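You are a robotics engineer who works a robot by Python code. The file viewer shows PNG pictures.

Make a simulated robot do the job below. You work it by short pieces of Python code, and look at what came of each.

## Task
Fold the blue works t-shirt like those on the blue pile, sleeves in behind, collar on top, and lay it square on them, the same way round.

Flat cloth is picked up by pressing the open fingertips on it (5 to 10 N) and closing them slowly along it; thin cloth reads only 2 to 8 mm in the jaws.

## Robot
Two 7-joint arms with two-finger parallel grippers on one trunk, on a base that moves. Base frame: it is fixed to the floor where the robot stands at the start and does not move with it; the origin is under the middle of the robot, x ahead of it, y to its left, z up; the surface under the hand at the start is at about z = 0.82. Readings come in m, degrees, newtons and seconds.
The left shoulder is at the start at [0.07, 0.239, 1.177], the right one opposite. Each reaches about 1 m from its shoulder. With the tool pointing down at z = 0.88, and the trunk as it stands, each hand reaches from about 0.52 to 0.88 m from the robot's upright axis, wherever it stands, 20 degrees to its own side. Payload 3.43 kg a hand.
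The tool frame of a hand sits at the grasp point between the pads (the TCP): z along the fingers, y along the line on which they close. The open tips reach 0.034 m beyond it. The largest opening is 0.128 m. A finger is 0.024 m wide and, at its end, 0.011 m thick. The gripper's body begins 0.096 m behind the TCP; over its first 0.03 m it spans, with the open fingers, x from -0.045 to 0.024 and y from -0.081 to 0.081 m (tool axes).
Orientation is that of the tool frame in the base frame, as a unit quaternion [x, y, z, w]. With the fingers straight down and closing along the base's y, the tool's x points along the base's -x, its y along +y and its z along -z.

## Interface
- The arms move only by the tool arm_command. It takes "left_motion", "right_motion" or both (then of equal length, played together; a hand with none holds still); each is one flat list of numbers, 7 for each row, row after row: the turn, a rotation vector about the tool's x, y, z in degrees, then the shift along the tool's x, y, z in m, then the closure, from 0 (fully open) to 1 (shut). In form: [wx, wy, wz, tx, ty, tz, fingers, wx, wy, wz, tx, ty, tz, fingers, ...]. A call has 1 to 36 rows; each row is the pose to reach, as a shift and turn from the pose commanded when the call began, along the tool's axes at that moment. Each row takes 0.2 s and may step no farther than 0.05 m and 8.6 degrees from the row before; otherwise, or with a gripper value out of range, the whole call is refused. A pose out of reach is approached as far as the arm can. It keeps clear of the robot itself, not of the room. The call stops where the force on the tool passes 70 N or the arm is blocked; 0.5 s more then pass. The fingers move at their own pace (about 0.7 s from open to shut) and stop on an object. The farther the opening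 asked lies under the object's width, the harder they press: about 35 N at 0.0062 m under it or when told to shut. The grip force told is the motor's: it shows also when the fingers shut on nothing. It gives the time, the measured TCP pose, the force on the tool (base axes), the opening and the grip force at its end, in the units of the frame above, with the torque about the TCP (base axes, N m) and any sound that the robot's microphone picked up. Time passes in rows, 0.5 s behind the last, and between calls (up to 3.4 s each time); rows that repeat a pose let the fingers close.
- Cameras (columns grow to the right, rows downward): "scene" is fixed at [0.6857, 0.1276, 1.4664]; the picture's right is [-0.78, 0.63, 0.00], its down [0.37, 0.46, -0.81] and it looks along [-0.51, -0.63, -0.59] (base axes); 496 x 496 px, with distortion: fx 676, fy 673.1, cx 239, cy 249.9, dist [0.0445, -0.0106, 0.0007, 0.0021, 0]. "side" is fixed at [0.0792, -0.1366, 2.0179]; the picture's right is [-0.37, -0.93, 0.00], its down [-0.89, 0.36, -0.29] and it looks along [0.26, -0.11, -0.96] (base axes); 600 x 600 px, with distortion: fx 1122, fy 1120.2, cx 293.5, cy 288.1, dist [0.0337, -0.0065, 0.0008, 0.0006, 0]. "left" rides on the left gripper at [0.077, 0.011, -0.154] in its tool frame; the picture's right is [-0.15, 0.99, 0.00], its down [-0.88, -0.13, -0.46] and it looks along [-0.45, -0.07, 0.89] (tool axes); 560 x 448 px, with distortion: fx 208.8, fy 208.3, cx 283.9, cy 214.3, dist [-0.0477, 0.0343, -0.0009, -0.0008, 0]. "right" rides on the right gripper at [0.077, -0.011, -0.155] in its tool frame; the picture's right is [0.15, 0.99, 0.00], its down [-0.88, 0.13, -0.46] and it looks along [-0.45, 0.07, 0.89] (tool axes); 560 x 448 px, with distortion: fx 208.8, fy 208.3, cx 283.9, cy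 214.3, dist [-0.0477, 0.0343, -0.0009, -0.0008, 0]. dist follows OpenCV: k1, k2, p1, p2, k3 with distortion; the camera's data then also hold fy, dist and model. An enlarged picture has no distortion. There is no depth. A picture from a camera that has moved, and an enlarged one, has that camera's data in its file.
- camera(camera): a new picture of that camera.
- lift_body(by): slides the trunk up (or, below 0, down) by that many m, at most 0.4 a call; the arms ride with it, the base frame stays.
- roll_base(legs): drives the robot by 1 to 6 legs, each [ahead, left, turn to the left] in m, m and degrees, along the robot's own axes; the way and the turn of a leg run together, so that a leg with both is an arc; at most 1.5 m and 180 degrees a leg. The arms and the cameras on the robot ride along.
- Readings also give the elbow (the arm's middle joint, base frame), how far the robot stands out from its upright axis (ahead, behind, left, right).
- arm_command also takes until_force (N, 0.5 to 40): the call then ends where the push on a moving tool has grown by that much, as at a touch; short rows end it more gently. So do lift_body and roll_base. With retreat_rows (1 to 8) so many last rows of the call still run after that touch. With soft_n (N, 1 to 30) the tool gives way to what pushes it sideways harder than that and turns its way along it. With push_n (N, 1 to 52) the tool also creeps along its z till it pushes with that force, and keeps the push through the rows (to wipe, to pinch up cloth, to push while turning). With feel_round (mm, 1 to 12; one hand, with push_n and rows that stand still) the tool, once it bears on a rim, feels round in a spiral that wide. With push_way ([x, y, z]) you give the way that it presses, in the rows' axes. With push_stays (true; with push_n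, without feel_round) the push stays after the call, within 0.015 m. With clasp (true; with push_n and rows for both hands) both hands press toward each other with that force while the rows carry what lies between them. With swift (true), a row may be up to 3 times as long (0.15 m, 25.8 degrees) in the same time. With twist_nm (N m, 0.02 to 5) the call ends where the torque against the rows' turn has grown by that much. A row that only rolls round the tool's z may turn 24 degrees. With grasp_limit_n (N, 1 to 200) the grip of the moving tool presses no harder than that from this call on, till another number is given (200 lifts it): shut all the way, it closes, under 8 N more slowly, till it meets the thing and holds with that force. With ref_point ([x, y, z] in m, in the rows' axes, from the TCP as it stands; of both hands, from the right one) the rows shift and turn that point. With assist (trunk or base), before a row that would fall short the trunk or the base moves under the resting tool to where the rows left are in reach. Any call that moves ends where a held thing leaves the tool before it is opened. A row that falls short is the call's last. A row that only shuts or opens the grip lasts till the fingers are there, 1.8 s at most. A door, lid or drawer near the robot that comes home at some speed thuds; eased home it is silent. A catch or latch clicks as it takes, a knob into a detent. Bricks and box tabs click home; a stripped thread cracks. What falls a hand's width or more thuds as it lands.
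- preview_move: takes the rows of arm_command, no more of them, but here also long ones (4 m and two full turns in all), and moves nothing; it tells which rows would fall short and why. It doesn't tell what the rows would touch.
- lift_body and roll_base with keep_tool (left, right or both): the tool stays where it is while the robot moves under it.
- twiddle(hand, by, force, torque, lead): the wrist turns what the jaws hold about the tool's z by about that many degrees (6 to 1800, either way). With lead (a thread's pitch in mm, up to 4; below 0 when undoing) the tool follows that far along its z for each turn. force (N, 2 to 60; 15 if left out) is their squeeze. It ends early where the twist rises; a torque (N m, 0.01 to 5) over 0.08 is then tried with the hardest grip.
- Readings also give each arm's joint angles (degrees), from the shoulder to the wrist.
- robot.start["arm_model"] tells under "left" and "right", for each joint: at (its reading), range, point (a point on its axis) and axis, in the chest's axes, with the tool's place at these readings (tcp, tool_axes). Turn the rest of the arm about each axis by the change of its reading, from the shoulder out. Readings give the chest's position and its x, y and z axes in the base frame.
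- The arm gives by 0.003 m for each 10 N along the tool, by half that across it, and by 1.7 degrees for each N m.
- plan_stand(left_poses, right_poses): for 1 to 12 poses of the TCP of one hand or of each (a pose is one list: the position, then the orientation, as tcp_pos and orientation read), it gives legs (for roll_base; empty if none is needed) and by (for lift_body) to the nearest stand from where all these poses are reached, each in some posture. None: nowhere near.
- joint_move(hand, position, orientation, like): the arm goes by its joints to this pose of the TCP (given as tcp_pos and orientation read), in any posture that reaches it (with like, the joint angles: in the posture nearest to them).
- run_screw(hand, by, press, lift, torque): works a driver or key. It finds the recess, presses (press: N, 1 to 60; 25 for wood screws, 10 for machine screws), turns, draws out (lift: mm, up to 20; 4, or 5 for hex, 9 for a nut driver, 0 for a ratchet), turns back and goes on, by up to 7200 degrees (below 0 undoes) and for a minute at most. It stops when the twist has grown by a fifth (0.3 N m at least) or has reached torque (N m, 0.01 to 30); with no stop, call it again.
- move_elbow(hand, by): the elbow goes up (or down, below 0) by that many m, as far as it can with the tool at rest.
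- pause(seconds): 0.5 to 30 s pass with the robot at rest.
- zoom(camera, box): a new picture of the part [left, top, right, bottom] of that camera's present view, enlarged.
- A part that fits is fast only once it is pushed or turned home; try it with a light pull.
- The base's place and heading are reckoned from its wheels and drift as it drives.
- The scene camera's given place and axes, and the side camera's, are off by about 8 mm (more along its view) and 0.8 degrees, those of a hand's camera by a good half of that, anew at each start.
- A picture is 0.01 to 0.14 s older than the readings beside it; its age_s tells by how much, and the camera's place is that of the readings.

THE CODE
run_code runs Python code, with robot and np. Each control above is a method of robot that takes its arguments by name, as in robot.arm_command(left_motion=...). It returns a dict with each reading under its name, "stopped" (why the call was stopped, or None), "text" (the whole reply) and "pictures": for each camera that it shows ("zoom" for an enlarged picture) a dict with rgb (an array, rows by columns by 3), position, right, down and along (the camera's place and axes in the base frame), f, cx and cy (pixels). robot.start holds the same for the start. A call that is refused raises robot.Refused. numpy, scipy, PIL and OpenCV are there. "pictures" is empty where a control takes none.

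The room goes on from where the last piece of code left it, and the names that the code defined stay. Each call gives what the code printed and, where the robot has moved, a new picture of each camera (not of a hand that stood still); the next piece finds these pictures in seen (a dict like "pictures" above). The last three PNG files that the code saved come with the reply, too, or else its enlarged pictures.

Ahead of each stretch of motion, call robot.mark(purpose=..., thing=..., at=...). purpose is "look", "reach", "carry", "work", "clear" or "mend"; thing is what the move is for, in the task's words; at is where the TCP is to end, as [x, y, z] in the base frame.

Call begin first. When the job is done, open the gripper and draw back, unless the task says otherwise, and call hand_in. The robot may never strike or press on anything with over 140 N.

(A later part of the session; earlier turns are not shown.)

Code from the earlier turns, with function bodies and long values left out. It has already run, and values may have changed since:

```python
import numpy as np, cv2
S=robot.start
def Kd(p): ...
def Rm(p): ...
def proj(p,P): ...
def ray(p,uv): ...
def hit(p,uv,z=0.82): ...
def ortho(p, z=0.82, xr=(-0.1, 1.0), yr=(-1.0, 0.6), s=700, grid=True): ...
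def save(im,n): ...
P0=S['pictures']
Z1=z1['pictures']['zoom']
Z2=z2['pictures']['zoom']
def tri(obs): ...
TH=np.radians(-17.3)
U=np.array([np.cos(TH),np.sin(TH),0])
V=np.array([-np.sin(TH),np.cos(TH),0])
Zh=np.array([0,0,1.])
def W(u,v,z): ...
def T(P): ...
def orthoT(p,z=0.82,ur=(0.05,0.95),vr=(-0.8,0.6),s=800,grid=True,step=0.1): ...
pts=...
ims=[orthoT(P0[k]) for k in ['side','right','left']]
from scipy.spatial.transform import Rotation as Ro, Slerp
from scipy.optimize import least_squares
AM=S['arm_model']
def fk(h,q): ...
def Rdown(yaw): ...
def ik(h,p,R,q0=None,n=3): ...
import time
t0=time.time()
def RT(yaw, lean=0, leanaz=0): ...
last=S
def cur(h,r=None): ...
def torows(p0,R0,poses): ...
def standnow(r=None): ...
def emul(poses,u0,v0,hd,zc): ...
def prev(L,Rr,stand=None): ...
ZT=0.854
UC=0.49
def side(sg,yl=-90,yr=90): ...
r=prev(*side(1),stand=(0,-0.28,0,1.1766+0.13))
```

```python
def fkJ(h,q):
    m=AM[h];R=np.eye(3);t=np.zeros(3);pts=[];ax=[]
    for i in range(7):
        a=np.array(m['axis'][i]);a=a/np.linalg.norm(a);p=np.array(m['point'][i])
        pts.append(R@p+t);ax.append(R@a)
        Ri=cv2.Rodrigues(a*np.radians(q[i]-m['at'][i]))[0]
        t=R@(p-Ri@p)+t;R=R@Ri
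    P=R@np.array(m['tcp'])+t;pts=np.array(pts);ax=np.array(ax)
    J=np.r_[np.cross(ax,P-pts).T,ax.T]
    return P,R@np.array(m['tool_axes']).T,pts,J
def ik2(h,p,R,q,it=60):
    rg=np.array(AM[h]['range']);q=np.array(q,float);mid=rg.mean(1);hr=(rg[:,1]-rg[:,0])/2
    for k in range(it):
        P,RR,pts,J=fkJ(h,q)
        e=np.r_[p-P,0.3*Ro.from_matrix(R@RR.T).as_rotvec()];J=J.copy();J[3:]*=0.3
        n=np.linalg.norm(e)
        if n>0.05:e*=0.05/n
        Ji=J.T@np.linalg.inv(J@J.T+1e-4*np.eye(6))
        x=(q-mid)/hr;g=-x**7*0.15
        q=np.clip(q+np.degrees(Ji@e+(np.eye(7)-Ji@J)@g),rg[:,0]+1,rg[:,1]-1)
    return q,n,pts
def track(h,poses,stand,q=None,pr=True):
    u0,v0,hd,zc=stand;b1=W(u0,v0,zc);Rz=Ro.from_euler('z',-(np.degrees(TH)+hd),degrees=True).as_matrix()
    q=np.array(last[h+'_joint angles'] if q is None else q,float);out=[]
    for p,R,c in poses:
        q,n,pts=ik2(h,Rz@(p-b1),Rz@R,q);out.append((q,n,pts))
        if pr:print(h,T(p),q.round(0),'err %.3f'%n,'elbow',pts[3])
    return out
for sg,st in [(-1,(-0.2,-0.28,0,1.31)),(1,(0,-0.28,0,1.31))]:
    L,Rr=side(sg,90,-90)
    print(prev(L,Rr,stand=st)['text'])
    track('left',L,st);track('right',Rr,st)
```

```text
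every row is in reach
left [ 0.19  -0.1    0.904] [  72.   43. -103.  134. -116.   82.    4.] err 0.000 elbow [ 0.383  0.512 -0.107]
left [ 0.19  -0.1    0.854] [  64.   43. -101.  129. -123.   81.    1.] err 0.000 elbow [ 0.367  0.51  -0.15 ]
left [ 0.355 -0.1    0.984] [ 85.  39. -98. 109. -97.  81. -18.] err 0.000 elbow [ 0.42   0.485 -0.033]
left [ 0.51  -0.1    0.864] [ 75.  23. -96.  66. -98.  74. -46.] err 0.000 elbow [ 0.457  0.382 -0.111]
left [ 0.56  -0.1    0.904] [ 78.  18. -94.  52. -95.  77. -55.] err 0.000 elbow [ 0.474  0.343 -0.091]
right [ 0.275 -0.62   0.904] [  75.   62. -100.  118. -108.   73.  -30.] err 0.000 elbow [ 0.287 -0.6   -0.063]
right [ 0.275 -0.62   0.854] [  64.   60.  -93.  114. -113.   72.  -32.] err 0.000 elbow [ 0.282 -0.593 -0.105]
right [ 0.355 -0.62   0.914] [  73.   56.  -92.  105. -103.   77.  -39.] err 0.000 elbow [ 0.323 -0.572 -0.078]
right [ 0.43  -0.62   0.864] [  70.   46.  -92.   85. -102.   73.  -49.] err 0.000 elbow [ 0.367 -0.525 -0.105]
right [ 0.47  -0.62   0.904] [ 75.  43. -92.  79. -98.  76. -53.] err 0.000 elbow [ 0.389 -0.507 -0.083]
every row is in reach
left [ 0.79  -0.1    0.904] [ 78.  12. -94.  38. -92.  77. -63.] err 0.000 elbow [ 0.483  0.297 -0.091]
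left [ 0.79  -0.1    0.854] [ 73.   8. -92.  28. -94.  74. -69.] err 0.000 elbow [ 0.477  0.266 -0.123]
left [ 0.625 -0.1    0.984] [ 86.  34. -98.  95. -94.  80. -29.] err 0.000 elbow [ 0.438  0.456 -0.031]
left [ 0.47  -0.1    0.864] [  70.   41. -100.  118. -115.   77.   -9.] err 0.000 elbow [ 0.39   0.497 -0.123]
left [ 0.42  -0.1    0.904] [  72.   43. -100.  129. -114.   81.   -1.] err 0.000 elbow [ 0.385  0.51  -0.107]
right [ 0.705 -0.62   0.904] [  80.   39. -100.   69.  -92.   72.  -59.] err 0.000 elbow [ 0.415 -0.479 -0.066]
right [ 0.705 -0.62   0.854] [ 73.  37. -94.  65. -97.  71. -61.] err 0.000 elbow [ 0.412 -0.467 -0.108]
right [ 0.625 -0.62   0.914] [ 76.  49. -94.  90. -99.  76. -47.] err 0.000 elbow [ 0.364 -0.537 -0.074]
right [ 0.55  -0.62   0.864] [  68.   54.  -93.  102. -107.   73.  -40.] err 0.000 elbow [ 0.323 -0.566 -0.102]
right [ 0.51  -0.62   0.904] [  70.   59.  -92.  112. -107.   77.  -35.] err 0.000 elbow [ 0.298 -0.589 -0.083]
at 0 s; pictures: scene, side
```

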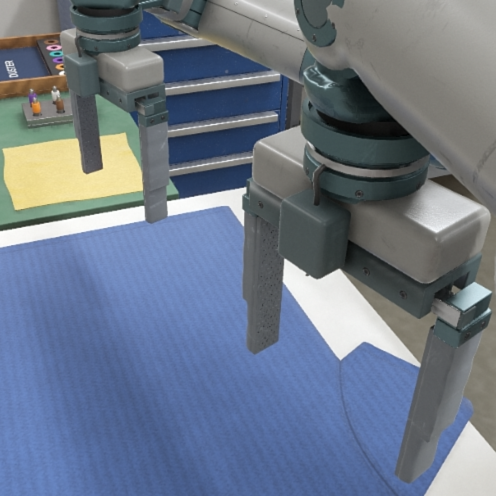

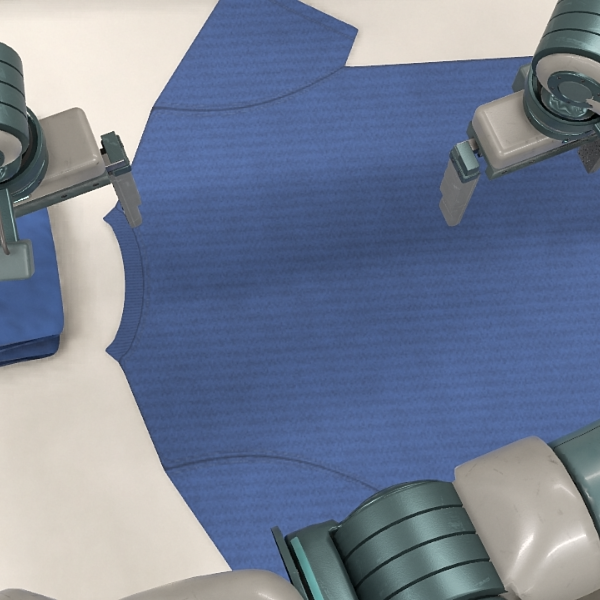

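```python
def pair(cu,cv,z,ang,d=0.105,lean=12,c=0.7):
    # ang: azimuth (table axes) of the vector from right to left hand. cameras face each other.
    a=np.radians(ang);e=np.array([np.cos(a),np.sin(a)])
    out=[]
    for s,yaw,az in ((1,ang,ang),(-1,ang-180,ang+180)):
        R=RT(yaw,lean,az);tip=W(cu+s*d*e[0],cv+s*d*e[1],z)
        out.append((tip-R[:,2]*0.034,R,c))
    return out
def chain(seq,**k):
    ps=[pair(*s,**k) for s in seq];return [p[0] for p in ps],[p[1] for p in ps]
for lean in (0,8,14):
  for ang,v0 in ((180,-0.25),(0,-0.33)):
    st=(0,v0,0,1.29)
    seq=[(0.49,-0.3,1.0,90,0.25),(0.49,-0.5,0.92,(ang+90)/2,0.15),(0.49,-0.61,0.88,ang),(0.49,-0.61,0.82,ang),(0.49,-0.45,1.02,ang),(0.49,-0.29,1.07,ang),(0.49,-0.12,1.0,ang),(0.49,0.02,0.82,ang)]
    L,Rr=chain(seq,lean=lean)
    print(lean,ang,prev(L,Rr,stand=st)['text'])
L,Rr=chain([(0.49,-0.3,1.0,90,0.25),(0.49,-0.5,0.92,135,0.15),(0.49,-0.61,0.82,180),(0.49,-0.29,1.07,180),(0.49,0.02,0.82,180)],lean=10)
track('left',L,(0,-0.25,0,1.29));track('right',Rr,(0,-0.25,0,1.29));
```

```text
0 180 left hand would fall short: row 3, 4, 5 (row 3: the arm would meet the robot's body; short by 0.064 m and 14.0 degrees; another posture of the arm reaches the last pose; with assist the robot looks for a place from which the rows are in reach)
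right hand would fall short: row 8 (row 8: the arm would meet the robot's body; short by 0.036 m and 0.0 degrees; no clear posture reaches the last pose from here; it does with the base 0.1 m ahead and 0.0 to the left; it does with the tool turned by [11.0, -11.0, 0.0] degrees about the base axes; with assist the robot looks for a place from which the rows are in reach)
0 0 left hand would fall short: row 3, 4 (row 3: joint 2 at its end (1 is at the shoulder); short by 0.017 m and 3.0 degrees; another posture of the arm reaches the last pose; with assist the robot looks for a place from which the rows are in reach)
right hand would fall short: row 3, 4, 5, 6, 7, 8 (row 3: joint 3, 7 at its end (1 is at the shoulder); short by 0.012 m and 93.0 degrees; no clear posture reaches the last pose from here; it does with the base 0.0 m ahead and 0.1 to the left; it does with the tool turned by [30.0, 0.0, 0.0] degrees about the base axes; with assist the robot looks for a place from which the rows are in reach)
8 180 left hand would fall short: row 3, 4, 5, 7, 8 (row 3: the arm would meet the robot's body; short by 0.065 m and 14.0 degrees; another posture of the arm reaches the last pose; with assist the robot looks for a place from which the rows are in reach)
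right hand would fall short: row 8 (row 8: joint 2 at its end (1 is at the shoulder); short by 0.066 m and 0.0 degrees; no clear posture reaches the last pose from here; it does with the base 0.071 m ahead and 0.071 to the left; it does with the tool turned by [21.0, -21.0, -3.0] degrees about the base axes; with assist the robot looks for a place from which the rows are in reach)
8 0 left hand would fall short: row 3, 4, 5 (row 3: joint 2 at its end (1 is at the shoulder); short by 0.035 m and 7.0 degrees; another posture of the arm reaches the last pose; with assist the robot looks for a place from which the rows are in reach)
right hand would fall short: row 2, 3, 4, 5, 6, 7, 8 (row 2: joint 4 at its end (1 is at the shoulder); short by 0.006 m and 2.0 degrees; no clear posture reaches the last pose from here; it does with the base 0.0 m ahead and 0.1 to the left and the trunk moved by -0.15; it does with the tool turned by [30.0, 0.0, 4.0] degrees about the base axes; with assist the robot looks for a place from which the rows are in reach)
14 180 left hand would fall short: row 3, 4, 5, 7, 8 (row 3: the arm would meet the robot's body; short by 0.068 m and 14.0 degrees; another posture of the arm reaches the last pose; with assist the robot looks for a place from which the rows are in reach)
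right hand would fall short: row 8 (row 8: joint 2 at its end (1 is at the shoulder); short by 0.092 m and 0.0 degrees; no clear posture reaches the last pose from here; it does with the base 0.071 m ahead and 0.071 to the left; it does with the tool turned by [21.0, -21.0, -5.0] degrees about the base axes; with assist the robot looks for a place from which the rows are in reach)
14 0 left hand would fall short: row 3, 4, 5 (row 3: joint 2 at its end (1 is at the shoulder); short by 0.05 m and 10.0 degrees; another posture of the arm reaches the last pose; with assist the robot looks for a place from which the rows are in reach)
right hand would fall short: row 2, 3, 4, 5, 6, 7, 8 (row 2: joint 4 at its end (1 is at the shoulder); short by 0.023 m and 7.0 degrees; no clear posture reaches the last pose from here; it does with the base 0.0 m ahead and 0.1 to the left; it does with the tool turned by [29.0, 0.0, 7.0] degrees about the base axes; with assist the robot looks for a place from which the rows are in reach)
left [ 0.49  -0.044  1.033] [ 90.  52. -94. 124. -89.  77. -18.] err 0.000 elbow [ 0.358  0.558 -0.003]
left [ 0.38  -0.39   0.953] [  84.   -2. -103.  116. -111.   79.   77.] err 0.000 elbow [ 0.49   0.193 -0.05 ]
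left [ 0.379 -0.61   0.853] [  63.  -22. -101.   66. -122.   87.  103.] err 0.152 elbow [ 0.407  0.051 -0.179]
left [ 0.379 -0.29   1.103] [109.   6. -98. 129. -88.  79. 122.] err 0.000 elbow [0.475 0.257 0.133]
left [0.379 0.02  0.853] [  60.   59.  -99.  139. -136.   79.   86.] err 0.000 elbow [ 0.278  0.594 -0.126]
right [ 0.49  -0.556  1.033] [ 94.  64. -99. 121. -86.  76. -34.] err 0.000 elbow [ 0.28  -0.61   0.011]
right [ 0.6   -0.61   0.953] [  83.   53.  -95.   90.  -84.   80. -100.] err 0.000 elbow [ 0.346 -0.561 -0.036]
right [ 0.601 -0.61   0.853] [  74.   47.  -97.   82.  -92.   79. -144.] err 0.000 elbow [ 0.371 -0.526 -0.088]
right [ 0.601 -0.29   1.103] [ 101.   17. -101.   85.  -69.   87. -114.] err 0.000 elbow [ 0.478 -0.334  0.078]
right [0.601 0.02  0.853] [  71.  -22.  -94.   15.  -93.   82. -131.] err 0.196 elbow [ 0.429 -0.047 -0.128]
at 0 s; pictures: scene, side
```

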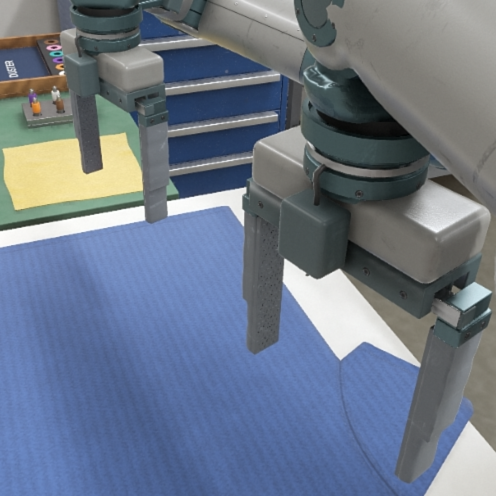

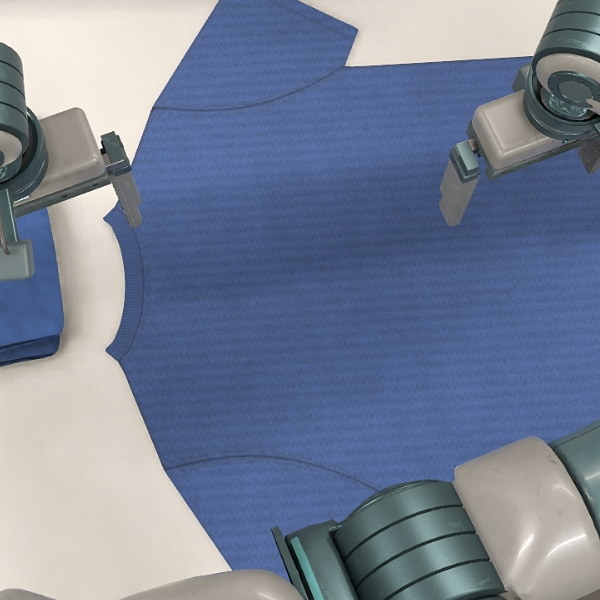

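```python
def leg_to(u0,v0,hd=0):
    x,y,h=last['robot x, y, heading'];d=W(u0,v0,0)[:2]-np.array([x,y]);a=np.radians(h)
    d=np.array([[np.cos(a),np.sin(a)],[-np.sin(a),np.cos(a)]])@d
    t=TH+np.radians(hd)-a
    if abs(t)>1e-4:
        Vm=np.array([[np.sin(t),-(1-np.cos(t))],[1-np.cos(t),np.sin(t)]])/t;d=np.linalg.solve(Vm,d)
    return [float(d[0]),float(d[1]),float(np.degrees(t))]
def rep(r):
    global last
    last=r
    print('stopped',r['stopped'],'| clock',r.get('clock'))
    for h in ('left','right'):
        if h+'_tcp_pos' in r: print(h,T(r[h+'_tcp_pos']).round(4),'F',T(r[h+'_wrist_force']).round(1),'w',r[h+'_gripper_width'],r[h+'_gripper_force'],r[h+'_joint angles'])
    x,y,hh=r['robot x, y, heading'];print('base',T([x,y,0])[:2],hh-np.degrees(TH),'chest z',r['chest position'][2],r['stands out'])
    return r
robot.mark(purpose='reach',thing='blue works t-shirt, near sleeve and hem corner',at=[float(x) for x in W(0.19,-0.10,0.9)])
r=rep(robot.lift_body(by=0.11))
lg=leg_to(-0.2,-0.30);print(lg)
r=rep(robot.roll_base(legs=[lg]));print(r['text'])
```

```text
stopped None | clock 2.0
left [0.438 0.064 1.261] F [ 0.1 -0.5 -0.3] w 0.128 0.1 [106.3, 6.8, -73.9, 105.6, -69.2, 102.2, -76.6]
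right [ 0.479 -0.35   1.201] F [ 0.3  0.1 -0.3] w 0.128 0.0 [161.5, 88.6, -133.6, 129.4, -70.5, 110.3, -136.4]
base [-0.003  0.004] 17.1 chest z 1.287 [0.56, 0.3, 0.33, 0.74]
[-0.24110577236056965, -0.2721598698845975, -17.1]
stopped None | clock 5.2
left [ 0.239 -0.371  1.261] F [0.3 0.2 0. ] w 0.128 0.1 [106.3, 6.8, -73.9, 105.6, -69.2, 102.2, -76.6]
right [ 0.149 -0.778  1.202] F [-0.9 -0.2  0. ] w 0.128 0.0 [161.5, 88.5, -133.6, 129.3, -70.5, 110.3, -136.4]
base [-0.196 -0.299] -0.8000000000000007 chest z 1.287 [0.56, 0.3, 0.33, 0.74]
clock: 5.2
left_tcp_pos: [0.1175, -0.4256, 1.2612]
left_orientation: [0.157, 0.988, 0.0, -0.002]
left_wrist_force: [0.3, 0.1, 0.0]
left_ft_torque: [-0.01, 0.04, 0.0]
left_gripper_width: 0.128
left_gripper_force: 0.1
left_joint angles: [106.3, 6.8, -73.9, 105.6, -69.2, 102.2, -76.6]
left_elbow: [0.259, -0.128, 1.416]
right_tcp_pos: [-0.0891, -0.7875, 1.2017]
right_orientation: [0.157, 0.988, 0.0, -0.001]
right_wrist_force: [-0.9, 0.1, 0.0]
right_ft_torque: [-0.04, -0.16, -0.01]
right_gripper_width: 0.128
right_gripper_force: 0.0
right_joint angles: [161.5, 88.5, -133.6, 129.3, -70.5, 110.3, -136.4]
right_elbow: [-0.387, -0.891, 1.313]
trunk travel left (down, up): [-0.768, 0.172]
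robot x, y, heading: [-0.2761, -0.2276, -18.1]
stands out: [0.56, 0.3, 0.33, 0.74]
chest position: [-0.2739, -0.2283, 1.287]
chest axes: [[0.9506, -0.3105, -0.0033], [0.3105, 0.9506, 0.0017], [0.0026, -0.0027, 1.0]]
at 5 s; pictures: scene, right, left, side
```

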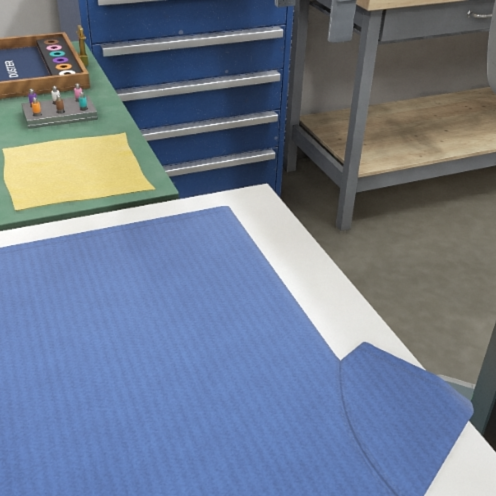

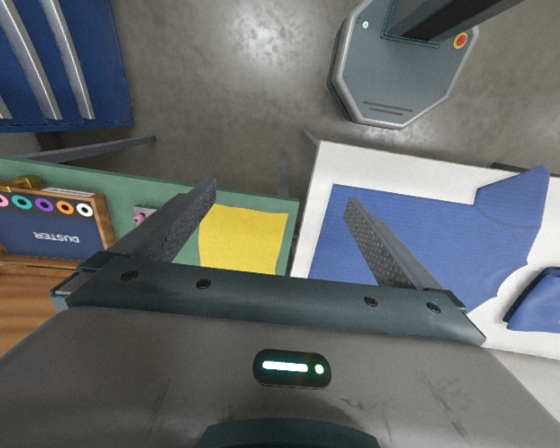

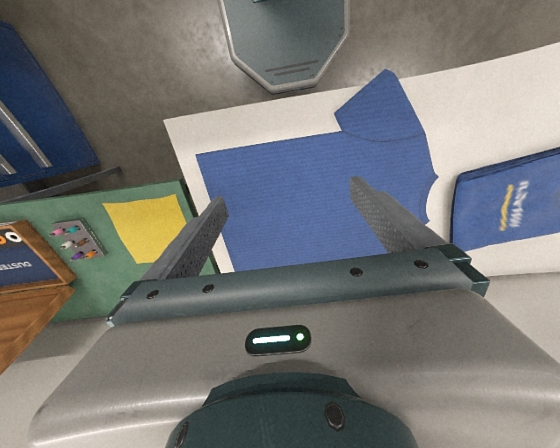

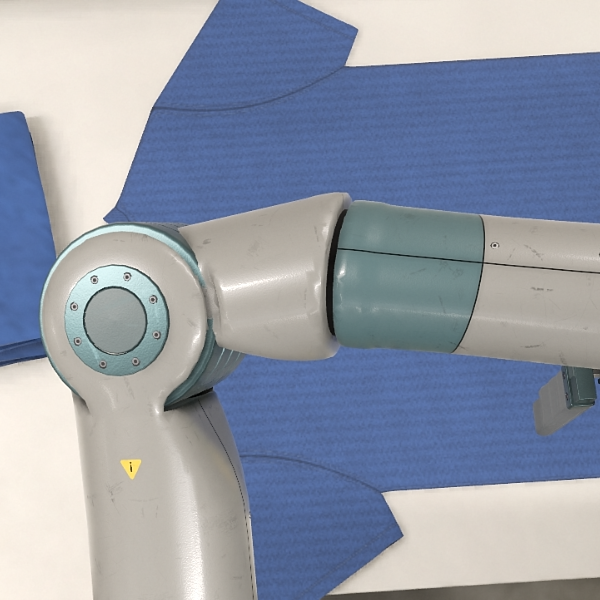

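```python
P1=dict(seen)
save(orthoT(P1['left'],ur=(0.0,0.8)),'t_left.png');save(orthoT(P1['right'],ur=(0.0,0.8)),'t_right.png')
zz=robot.zoom(camera='right',box=[260,0,500,200])['pictures']['zoom'];save(zz['rgb'],'z1.png')
for n,uv in {'hemN':(197,154),'pitN':(341,130),'slvN':(335,113),'tip':(388,68),'shN':(426,137),'colN':(438,177),'tabNR':(163,120),'tabN':(420,73),'tabN0':(330,96)}.items(): print('left',n,T(hit(P1['left'],uv)[0]))
for n,uv in {'hemN':(333,184),'pitN':(474,205),'slvN':(477,189),'tabNR':(320,141),'tabN':(490,167)}.items(): print('right',n,T(hit(P1['right'],uv)[0]))
for n,uv in {'pitN':(383,492),'slvN':(403,536),'tabN':(330,595),'tabN2':(595,582),'edgeN':(598,479),'pitF':(346,66),'edgeF':(598,52)}.items(): print('side',n,T(hit(P1['side'],uv)[0]))
print('leg foot',T(hit(P1['right'],(304,131),0)[0]),'bench leg',T(hit(P1['right'],(284,160),0)[0]))
for z in (0.15,0.25,0.3): print(z,T(hit(P1['left'],[(232,58),(272,92),(316,86),(349,35)],z)))
print(tri([(P1['left'],(272,92)),(P1['right'],(352,122))]),tri([(P1['left'],(316,86)),(P1['right'],(400,129))]))
```

```text
left hemN [ 0.235 -0.618  0.82 ]
left pitN [ 0.237 -0.215  0.82 ]
left slvN [ 0.192 -0.229  0.82 ]
left tip [ 0.115 -0.098  0.82 ]
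left shN [0.291 0.015 0.82 ]
left colN [0.413 0.067 0.82 ]
left tabNR [ 0.136 -0.676  0.82 ]
left tabN [ 0.138 -0.022  0.82 ]
left tabN0 [ 0.152 -0.239  0.82 ]
right hemN [ 0.235 -0.634  0.82 ]
right pitN [ 0.242 -0.217  0.82 ]
right slvN [ 0.196 -0.235  0.82 ]
right tabNR [ 0.131 -0.692  0.82 ]
right tabN [ 0.135 -0.237  0.82 ]
side pitN [ 0.24  -0.211  0.82 ]
side slvN [ 0.193 -0.227  0.82 ]
side tabN [ 0.14  -0.146  0.82 ]
side tabN2 [ 0.132 -0.419  0.82 ]
side edgeN [ 0.236 -0.439  0.82 ]
side pitF [ 0.74  -0.218  0.82 ]
side edgeF [ 0.734 -0.517  0.82 ]
leg foot [ 0.176 -0.653  0.   ] bench leg [ 0.367 -0.75   0.   ]
0.15 [[-0.106 -0.576  0.15 ]
 [ 0.071 -0.407  0.15 ]
 [ 0.081 -0.174  0.15 ]
 [-0.102  0.001  0.15 ]]
0.25 [[-0.084 -0.558  0.25 ]
 [ 0.079 -0.403  0.25 ]
 [ 0.088 -0.189  0.25 ]
 [-0.081 -0.027  0.25 ]]
0.3 [[-0.074 -0.55   0.3  ]
 [ 0.082 -0.401  0.3  ]
 [ 0.091 -0.196  0.3  ]
 [-0.07  -0.042  0.3  ]]
(array([-0.048, -0.414,  0.119]), [array([-0.1,  1.7]), array([ 0.8, -1.5])]) (array([ 0.025, -0.199,  0.207]), [array([ 0. , -0.4]), array([-0.2,  0.3])])
at 5 s; pictures: t_left.png, t_right.png, z1.png
```

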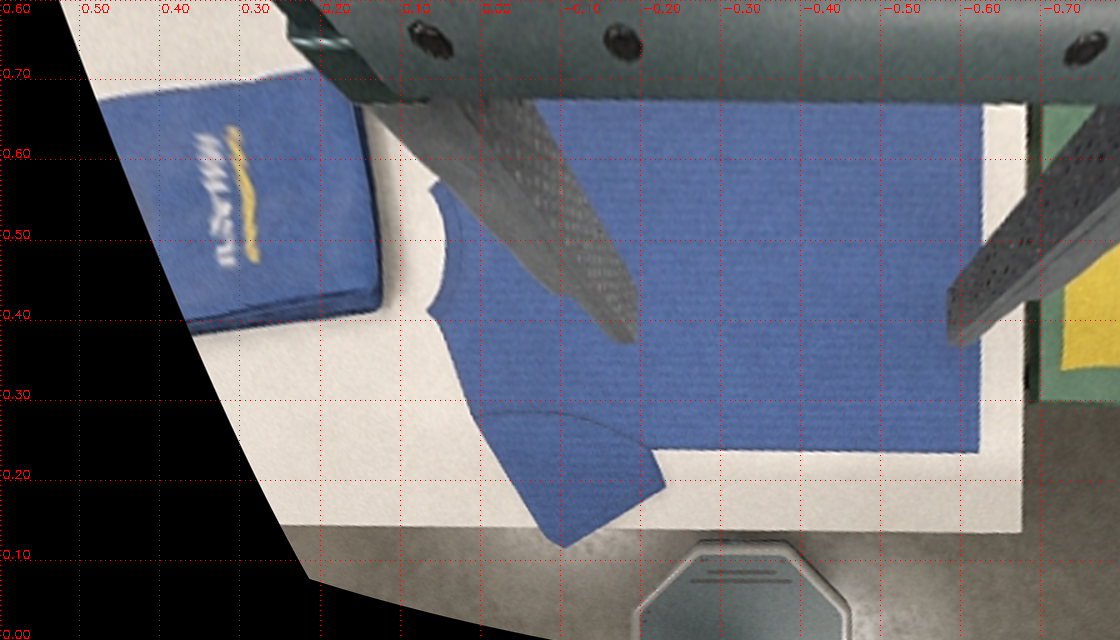

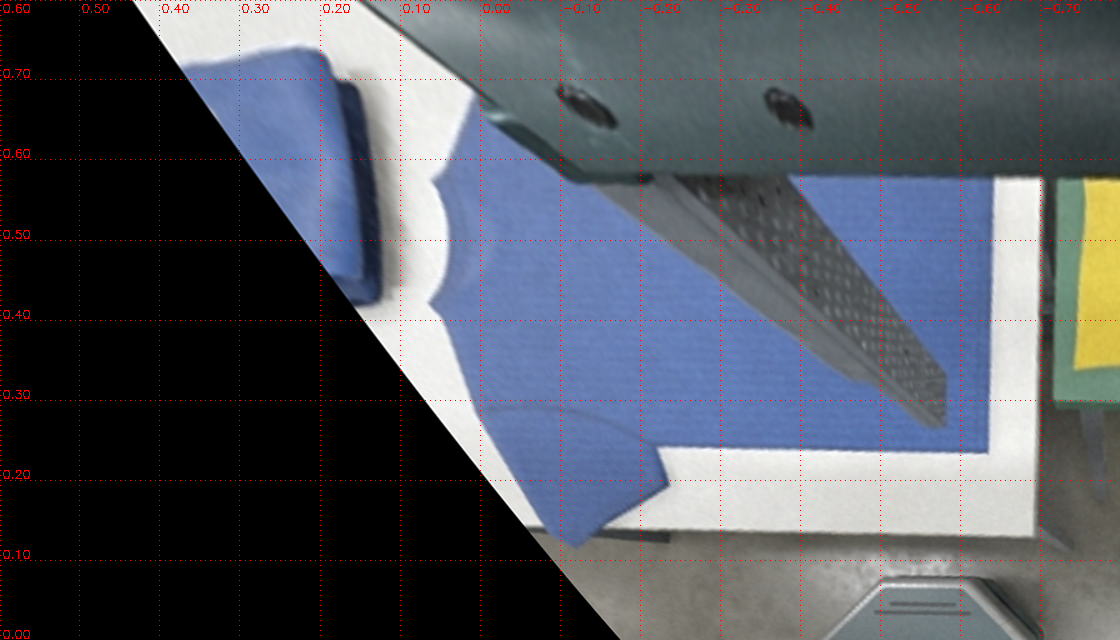

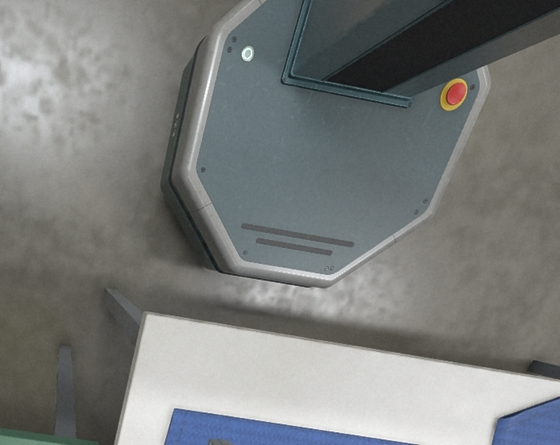

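```python
TH=np.radians(-18.1)
U=np.array([np.cos(TH),np.sin(TH),0]);V=np.array([-np.sin(TH),np.cos(TH),0])
UC=0.4925
from scipy.interpolate import PchipInterpolator
def cl(w): return float(np.clip(1-w/0.128,0,1))
CMD={}
def cmdpose(h):
    if h in CMD: return CMD[h]
    p,R=cur(h);return (p,R,cl(last[h+'_gripper_width']))
def path(ways,step=0.04,rstep=7.5,nmin=2,ease=0.35):
    # ways: dict hand -> list of (p,R,c) with equal lengths, start pose included. returns dict of dense poses
    hs=list(ways);n=len(ways[hs[0]]);d=[0]
    for i in range(1,n):
        m=1e-3
        for h in hs:
            a,b=ways[h][i-1],ways[h][i]
            m=max(m,np.linalg.norm(a[0]-b[0])/step,np.degrees(Ro.from_matrix(a[1].T@b[1]).magnitude())/rstep)
        d.append(d[-1]+m)
    d=np.array(d);N=max(nmin,int(np.ceil(d[-1])))
    while True:
        t=np.arange(1,N+1)/N;s=(t-ease*np.sin(2*np.pi*t)/(2*np.pi))*d[-1];s=np.clip(s,0,d[-1]);out={};ok=True
        for h in hs:
            w=ways[h];P=PchipInterpolator(d,np.array([x[0] for x in w]))(s);Rs=Slerp(d,Ro.from_matrix([x[1] for x in w]))(s).as_matrix();C=np.interp(s,d,[x[2] for x in w])
            out[h]=list(zip(P,Rs,C));q=[w[0]]+out[h]
            for a,b in zip(q,q[1:]):
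                if np.linalg.norm(a[0]-b[0])>min(0.049,step*1.2) or np.degrees(Ro.from_matrix(a[1].T@b[1]).magnitude())>min(8.4,rstep*1.2): ok=False
        if ok:return out
        N+=1
def kwrows(ps): return {h+'_motion':torows(*cmdpose(h)[:2],ps[h]) for h in ps}
def check(ps): 
    t=robot.preview_move(**kwrows(ps))['text'];print(len(list(ps.values())[0]),'rows:',t);return t.startswith('every row')
def go(ps,**k):
    r=robot.arm_command(**kwrows(ps),**k);rep(r)
    for h in ps:
        if r['stopped'] is None and not k.get('push_n') and not k.get('until_force') and np.linalg.norm(cur(h)[0]-ps[h][-1][0])<0.004: CMD[h]=ps[h][-1]
        else: CMD[h]=(*cur(h),ps[h][-1][2])
    return r
def via(L=None,Rr=None,**k):
    w={}
    if L is not None:w['left']=[cmdpose('left')]+L
    if Rr is not None:w['right']=[cmdpose('right')]+Rr
    return path(w,**k)
def mark(purpose,thing,p): robot.mark(purpose=purpose,thing=thing,at=[float(x) for x in p])
OP=0.042
gl=W(UC-0.308,-0.095,0.895);gr=W(UC-0.212,-0.608,0.895)
ps=via([(gl,RT(90),cl(OP))],[(gr,RT(-90),cl(OP))])
if check(ps):
    mark('reach','blue works t-shirt, near sleeve and hem corner',gl);r=go(ps)
```

```text
15 rows: every row is in reach
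stopped None | clock 9.5
left [ 0.185 -0.094  0.896] F [-0.2  0.3  0.1] w 0.0418 0.1 [77.1, 47.8, -106.8, 138.4, -116.0, 79.7, 4.1]
right [ 0.279 -0.608  0.896] F [-0.  -0.3  0.5] w 0.0418 0.0 [94.4, 55.3, -123.3, 122.4, -104.8, 63.9, -20.4]
base [-0.192 -0.302] 3.552713678800501e-15 chest z 1.287 [0.54, 0.3, 0.61, 0.66]
at 9 s; pictures: scene, right, left, side
```

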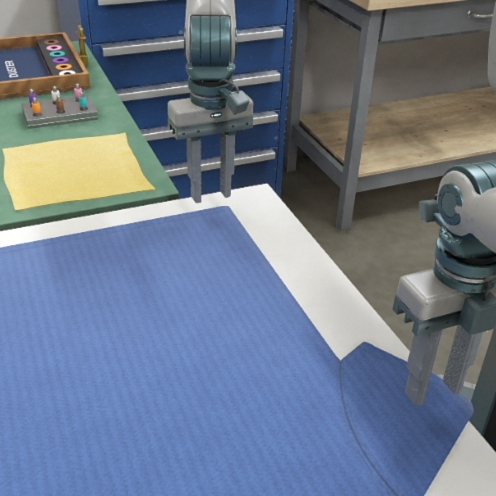

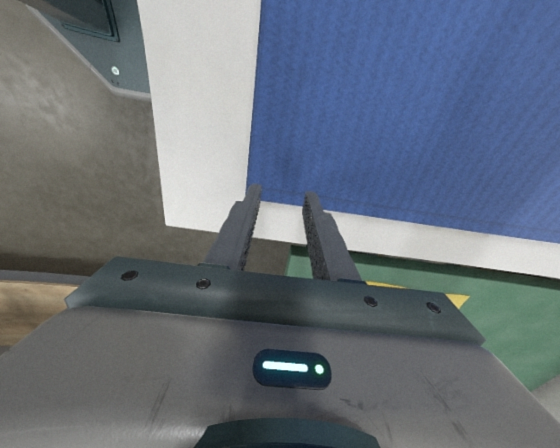

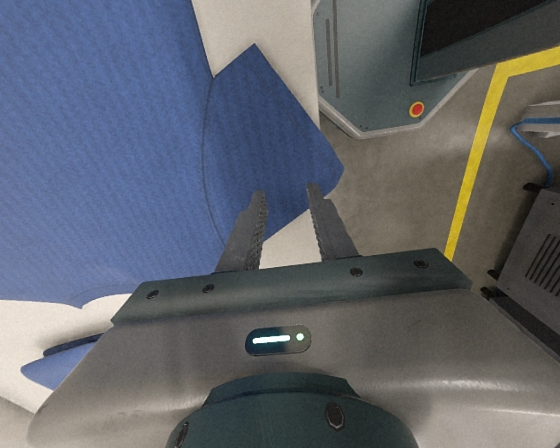

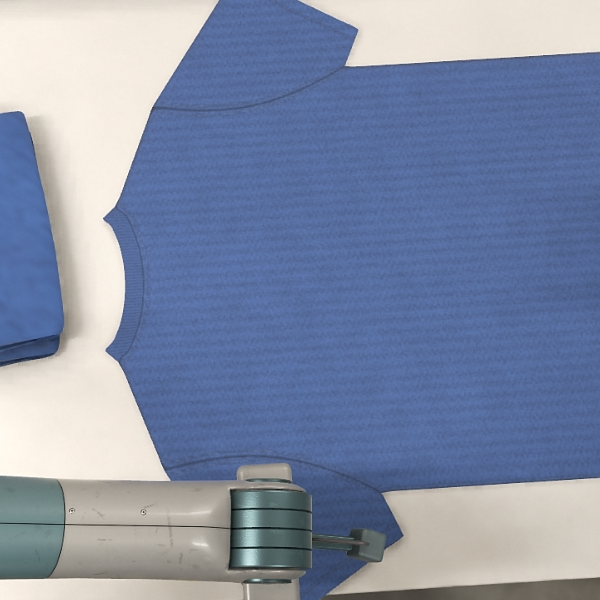

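```python
P2=dict(seen)
def tipsdraw(im,h,ur,vr,s,p=None,R=None,w=None):
    if p is None: p,R=cur(h);w=last[h+'_gripper_width']
    for sg in (1,-1):
        c=[T(p+R@np.array([a,sg*(w/2+b),0.034])) for a,b in ((-.012,0),(.012,0),(.012,.011),(-.012,.011))]
        cv2.polylines(im,[np.array([[(vr[1]-q[1])*s,(ur[1]-q[0])*s] for q in c]).round().astype(np.int32)],True,(255,255,0),1)
    return im
def view(p,ur,vr,s,z=0.82,hands=('left','right'),step=0.05):
    im=orthoT(p,z,ur,vr,s,step=step)
    for h in hands: tipsdraw(im,h,ur,vr,s)
    return im
save(view(P2['left'],(0.05,0.4),(-0.3,0.1),2000),'a.png');save(view(P2['right'],(0.1,0.45),(-0.75,-0.35),2000),'b.png')
print('slvN',tri([(P2['left'],(254,43)),(P1['left'],(335,113))])[0]@np.array([U,V,Zh]).T)
print('hem',T(tri([(P2['right'],(245,199)),(P1['right'],(333,184))])[0]), 'tab',T(tri([(P2['right'],(165,225)),(P1['right'],(320,141))])[0]))
print('device',T(hit(P2['left'],[(525,187),(487,274),(500,65),(449,245)],0)))
```

```text
slvN [ 0.194 -0.226  0.817]
hem [ 0.24  -0.632  0.828] tab [ 0.139 -0.688  0.82 ]
device [[-1.043  0.4    0.   ]
 [-1.038  1.026  0.   ]
 [-0.732 -0.183  0.   ]
 [-0.736  0.737  0.   ]]
at 9 s; pictures: a.png, b.png
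```

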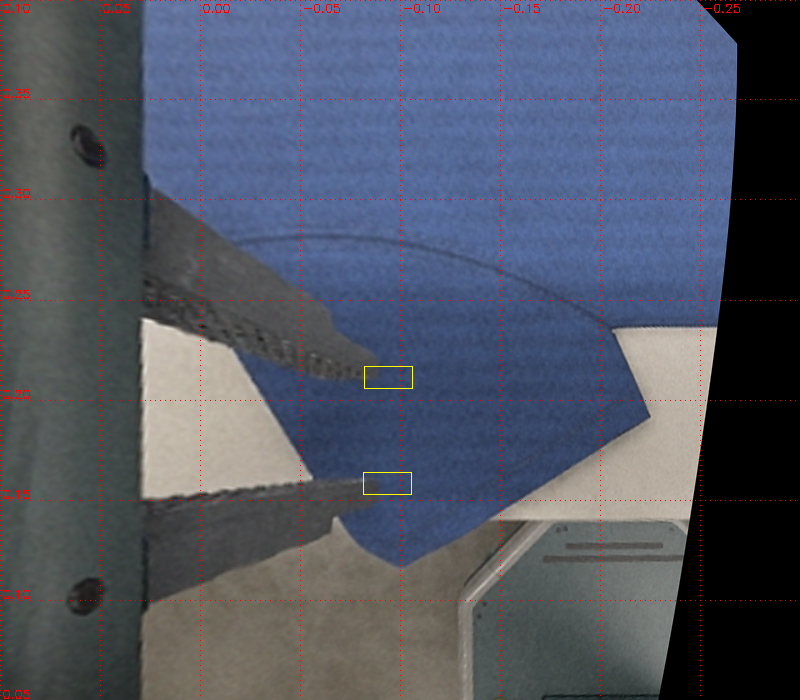

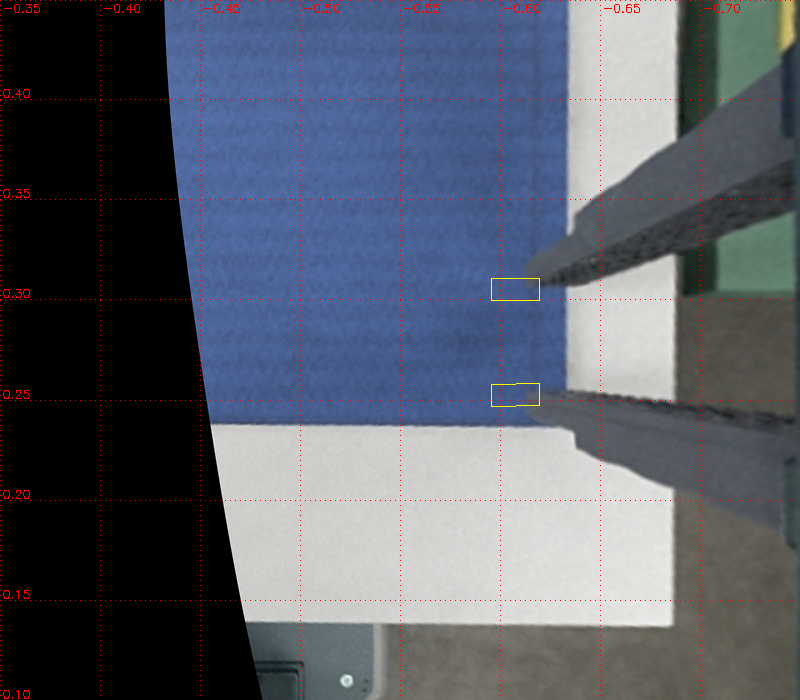

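```python
UC=0.487
gl=W(0.180,-0.095,0.846);gr=W(0.271,-0.613,0.846)
ps=via([(gl+Zh*0.022,RT(90),cl(OP)),(gl,RT(90),cl(OP))],[(gr+Zh*0.022,RT(-90),cl(OP)),(gr,RT(-90),cl(OP))],step=0.006,ease=0)
mark('reach','blue works t-shirt, near sleeve and hem corner',gl+Zh*0.008)
r=go(ps,until_force=4);print(r['text'])
```

```text
stopped stopped in row 9 (left hand): the force on the tool changed by as much as was asked; the commanded pose now lies on the row's line, as far along as the tool got | clock 12.1
left [ 0.18  -0.093  0.857] F [-0.4  0.7  2. ] w 0.0418 0.0 [72.2, 47.3, -108.4, 135.8, -121.6, 78.0, 3.7]
right [ 0.27  -0.612  0.857] F [ 0.6 -0.8  2.2] w 0.0418 0.1 [89.5, 55.1, -123.9, 120.9, -109.8, 61.4, -19.2]
base [-0.192 -0.302] 3.552713678800501e-15 chest z 1.2869 [0.53, 0.3, 0.61, 0.66]
clock: 12.1
left_tcp_pos: [0.142, -0.1446, 0.857]
left_orientation: [-0.585, 0.811, 0.001, 0.0]
left_wrist_force: [-0.2, 0.8, 2.0]
left_ft_torque: [-0.18, -0.02, 0.0]
left_gripper_width: 0.0418
left_gripper_force: 0.0
left_joint angles: [72.2, 47.3, -108.4, 135.8, -121.6, 78.0, 3.7]
left_elbow: [0.235, 0.168, 1.182]
right_tcp_pos: [0.0666, -0.6659, 0.857]
right_orientation: [0.808, 0.589, -0.002, 0.0]
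right_wrist_force: [0.3, -0.9, 2.2]
right_ft_torque: [0.09, 0.03, 0.02]
right_gripper_width: 0.0418
right_gripper_force: 0.1
right_joint angles: [89.5, 55.1, -123.9, 120.9, -109.8, 61.4, -19.2]
right_elbow: [-0.135, -0.876, 1.267]
left joints allow a turn about the tool's z of: [190.0, -180.0]
right joints allow a turn about the tool's z of: [200.0, -160.0]
trunk travel left (down, up): [-0.768, 0.172]
robot x, y, heading: [-0.2761, -0.2276, -18.1]
stands out: [0.53, 0.3, 0.61, 0.66]
chest position: [-0.2735, -0.2266, 1.2869]
chest axes: [[0.9505, -0.3106, -0.0032], [0.3106, 0.9505, 0.0003], [0.003, -0.0013, 1.0]]
stopped in row 9 (left hand): the force on the tool changed by as much as was asked; the commanded pose now lies on the row's line, as far along as the tool got
at 12 s; pictures: scene, right, left, side
```

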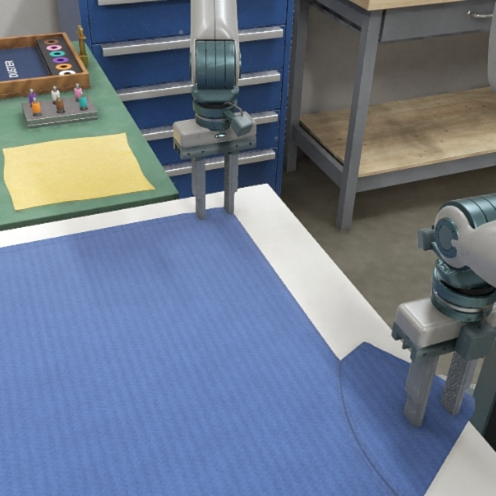

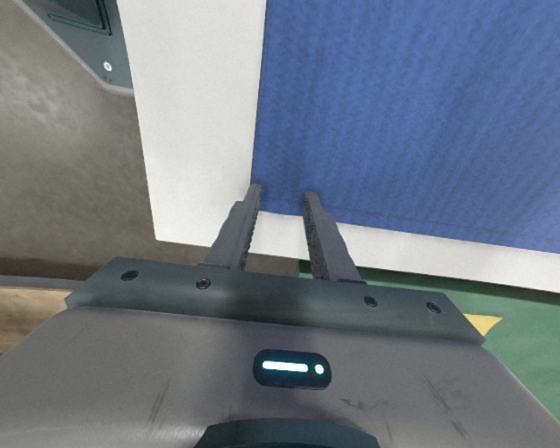

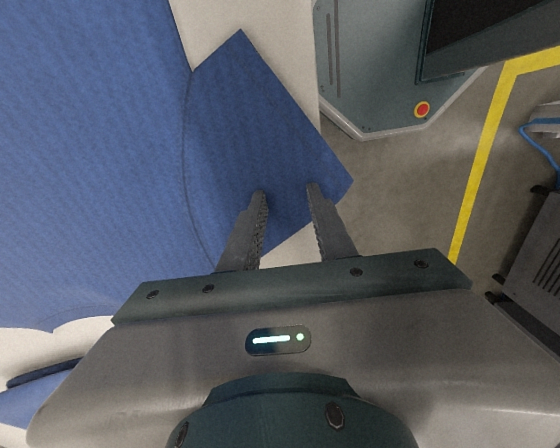

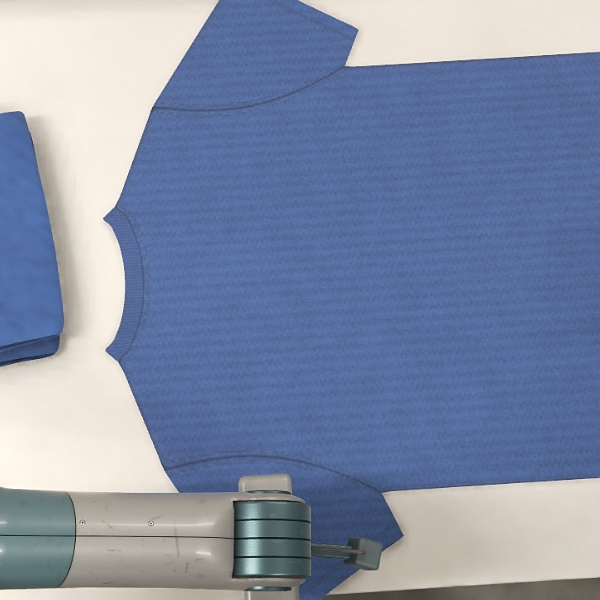

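```python
def pinch(dirs,op,n=7,push=7,pre=2,post=2,frac=1.0):
    ps={}
    for h,d in dirs.items():
        p,R,_=cmdpose(h);o=[(p,R,cl(op))]*pre
        for i in range(1,n+1):
            w=op*(1-i/n);o.append((p+d*frac*(op-max(w,0.003))/2,R,cl(w)))
        ps[h]=o+[o[-1]]*post
    return go(ps,push_n=push)
mark('work','pinch the near sleeve and hem corner of the t-shirt',cur('left')[0]+U*0.02)
r=pinch({'left':U,'right':U},OP)
save(robot.zoom(camera='left',box=[200,120,380,264])['pictures']['zoom']['rgb'],'a.png')
save(robot.zoom(camera='right',box=[200,120,380,264])['pictures']['zoom']['rgb'],'b.png')
```

```text
stopped None | clock 14.5
left [ 0.198 -0.094  0.856] F [-2.6  0.5  7.3] w 0.005 6.9 [72.8, 47.0, -107.4, 132.7, -119.5, 76.9, 0.9]
right [ 0.289 -0.612  0.857] F [-2.5  0.1  7.5] w 0.006 4.6 [89.3, 53.9, -122.9, 117.5, -107.6, 60.9, -21.7]
base [-0.192 -0.302] 3.552713678800501e-15 chest z 1.2871 [0.55, 0.3, 0.61, 0.65]
at 15 s; pictures: scene, right, left, side, a.png, b.png
```

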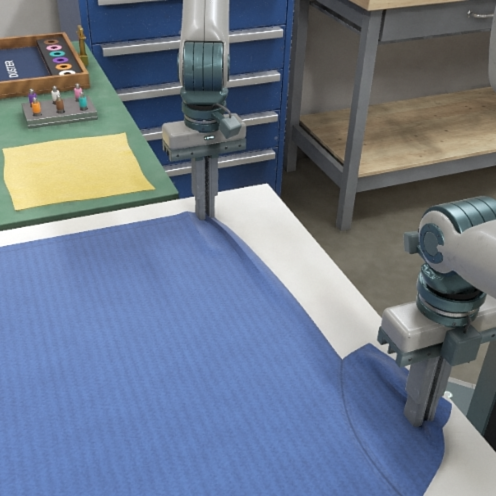

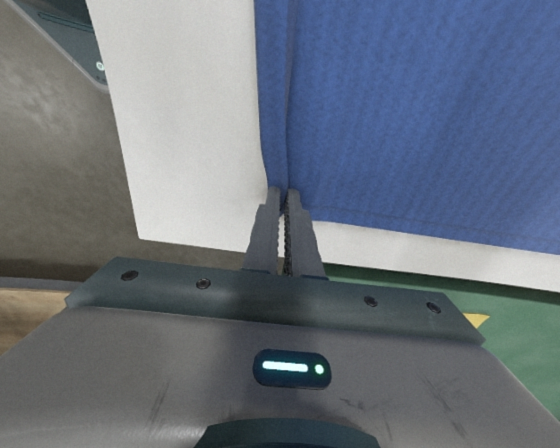

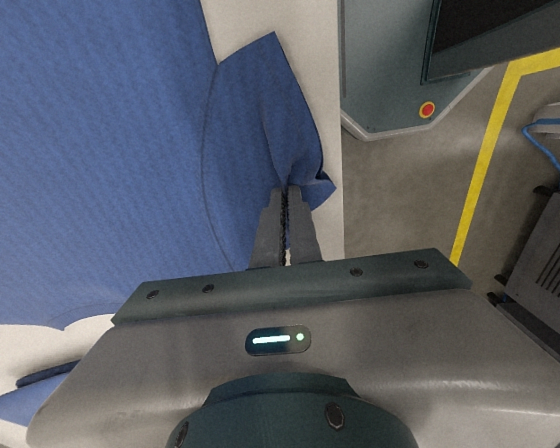

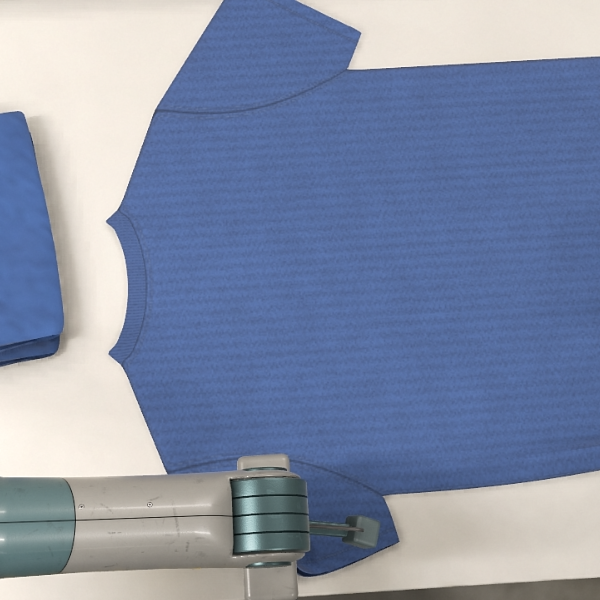

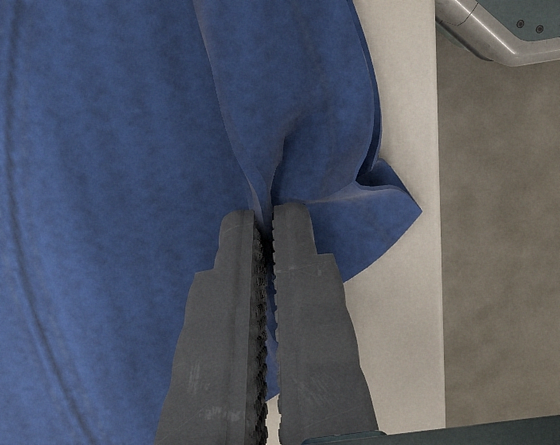

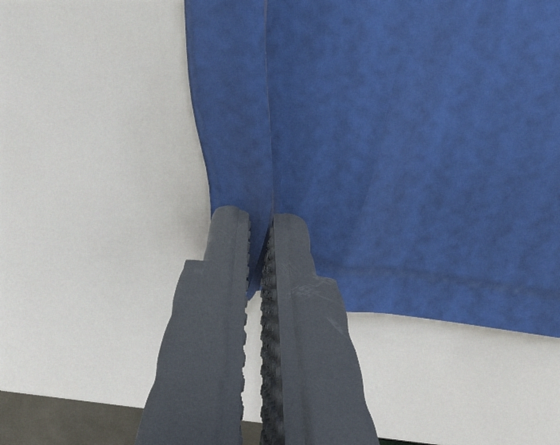

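```python
def tipof(p,R): return p+R[:,2]*0.034
def attip(t,R,c): return (t-R[:,2]*0.034,R,c)
def arc(h,t0,uf,dv,H,zend,yaw,lean,az,fr):
    out=[]
    for f in fr:
        a=np.pi*f;s=(1-np.cos(a))/2
        t=W(t0[0]+(uf-t0[0])*s,t0[1]+dv*min(1,f*2.5),t0[2]+H*np.sin(a)+(zend-t0[2])*f)
        out.append(attip(t,RT(yaw,lean*f,az),1.0))
    return out
tl=T(tipof(*cur('left')));tr=T(tipof(*cur('right')));print(tl,tr)
fr=np.linspace(0,1,17)[1:]
AL=arc('left',tl,0.490,0.003,0.105,0.838,90,20,0,fr);AR=arc('right',tr,0.399,-0.003,0.038,0.838,-90,30,0,fr)
if check({'left':AL,'right':AR}):
    mark('work','fold the near side and sleeve of the t-shirt in',AL[-1][0])
    r=go({'left':AL[:11],'right':AR[:11]})
```

```text
[ 0.198 -0.094  0.822] [ 0.289 -0.612  0.823]
16 rows: every row is in reach
stopped None | clock 17.4
left [ 0.434 -0.091  0.953] F [-0.2  0.  -0.6] w 0.0047 6.3 [84.6, 33.1, -97.0, 83.8, -83.3, 88.3, -39.8]
right [ 0.387 -0.616  0.894] F [-0.4  0.6  0.3] w 0.004 34.6 [89.9, 40.3, -117.5, 83.8, -72.9, 78.2, -51.8]
base [-0.192 -0.302] 3.552713678800501e-15 chest z 1.2874 [0.74, 0.3, 0.52, 0.58]
at 17 s; pictures: scene, right, left, side
```

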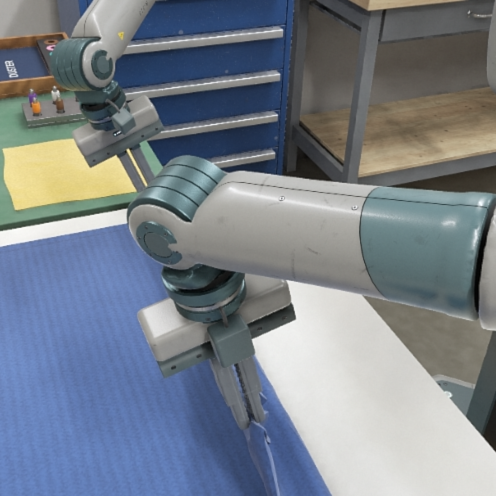

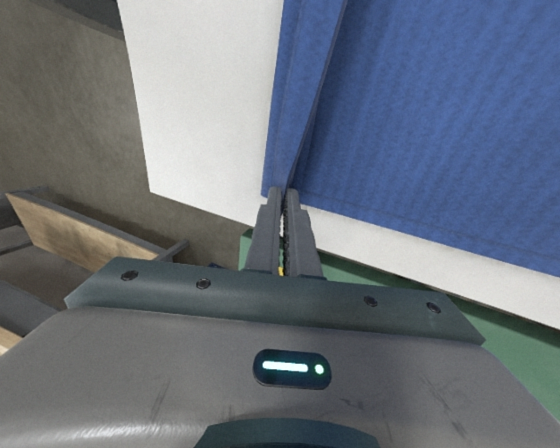

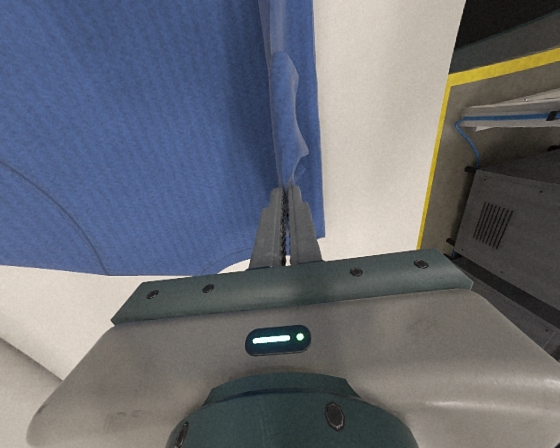

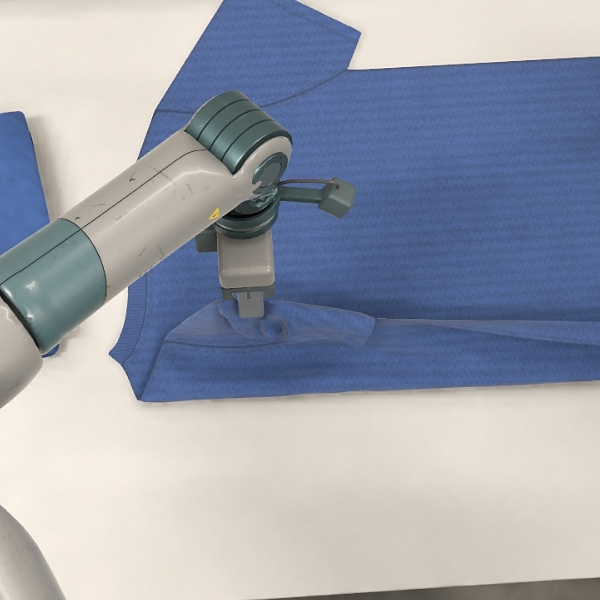

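```python
P3=dict(seen)
save(view(P3['side'],(0.25,0.8),(-0.55,0.15),1400,z=0.825,hands=()),'a.png')
save(view(P3['right'],(0.2,0.6),(-0.72,-0.3),1800,z=0.825,hands=()),'b.png')
print(T(hit(P3['side'],[(143,402),(370,393),(598,380),(108,353),(349,69),(598,56)],0.825)))
```

```text
[[ 0.354  0.042  0.825]
 [ 0.349 -0.203  0.825]
 [ 0.347 -0.449  0.825]
 [ 0.411  0.078  0.825]
 [ 0.736 -0.211  0.825]
 [ 0.734 -0.504  0.825]]
at 17 s; pictures: a.png, b.png
```

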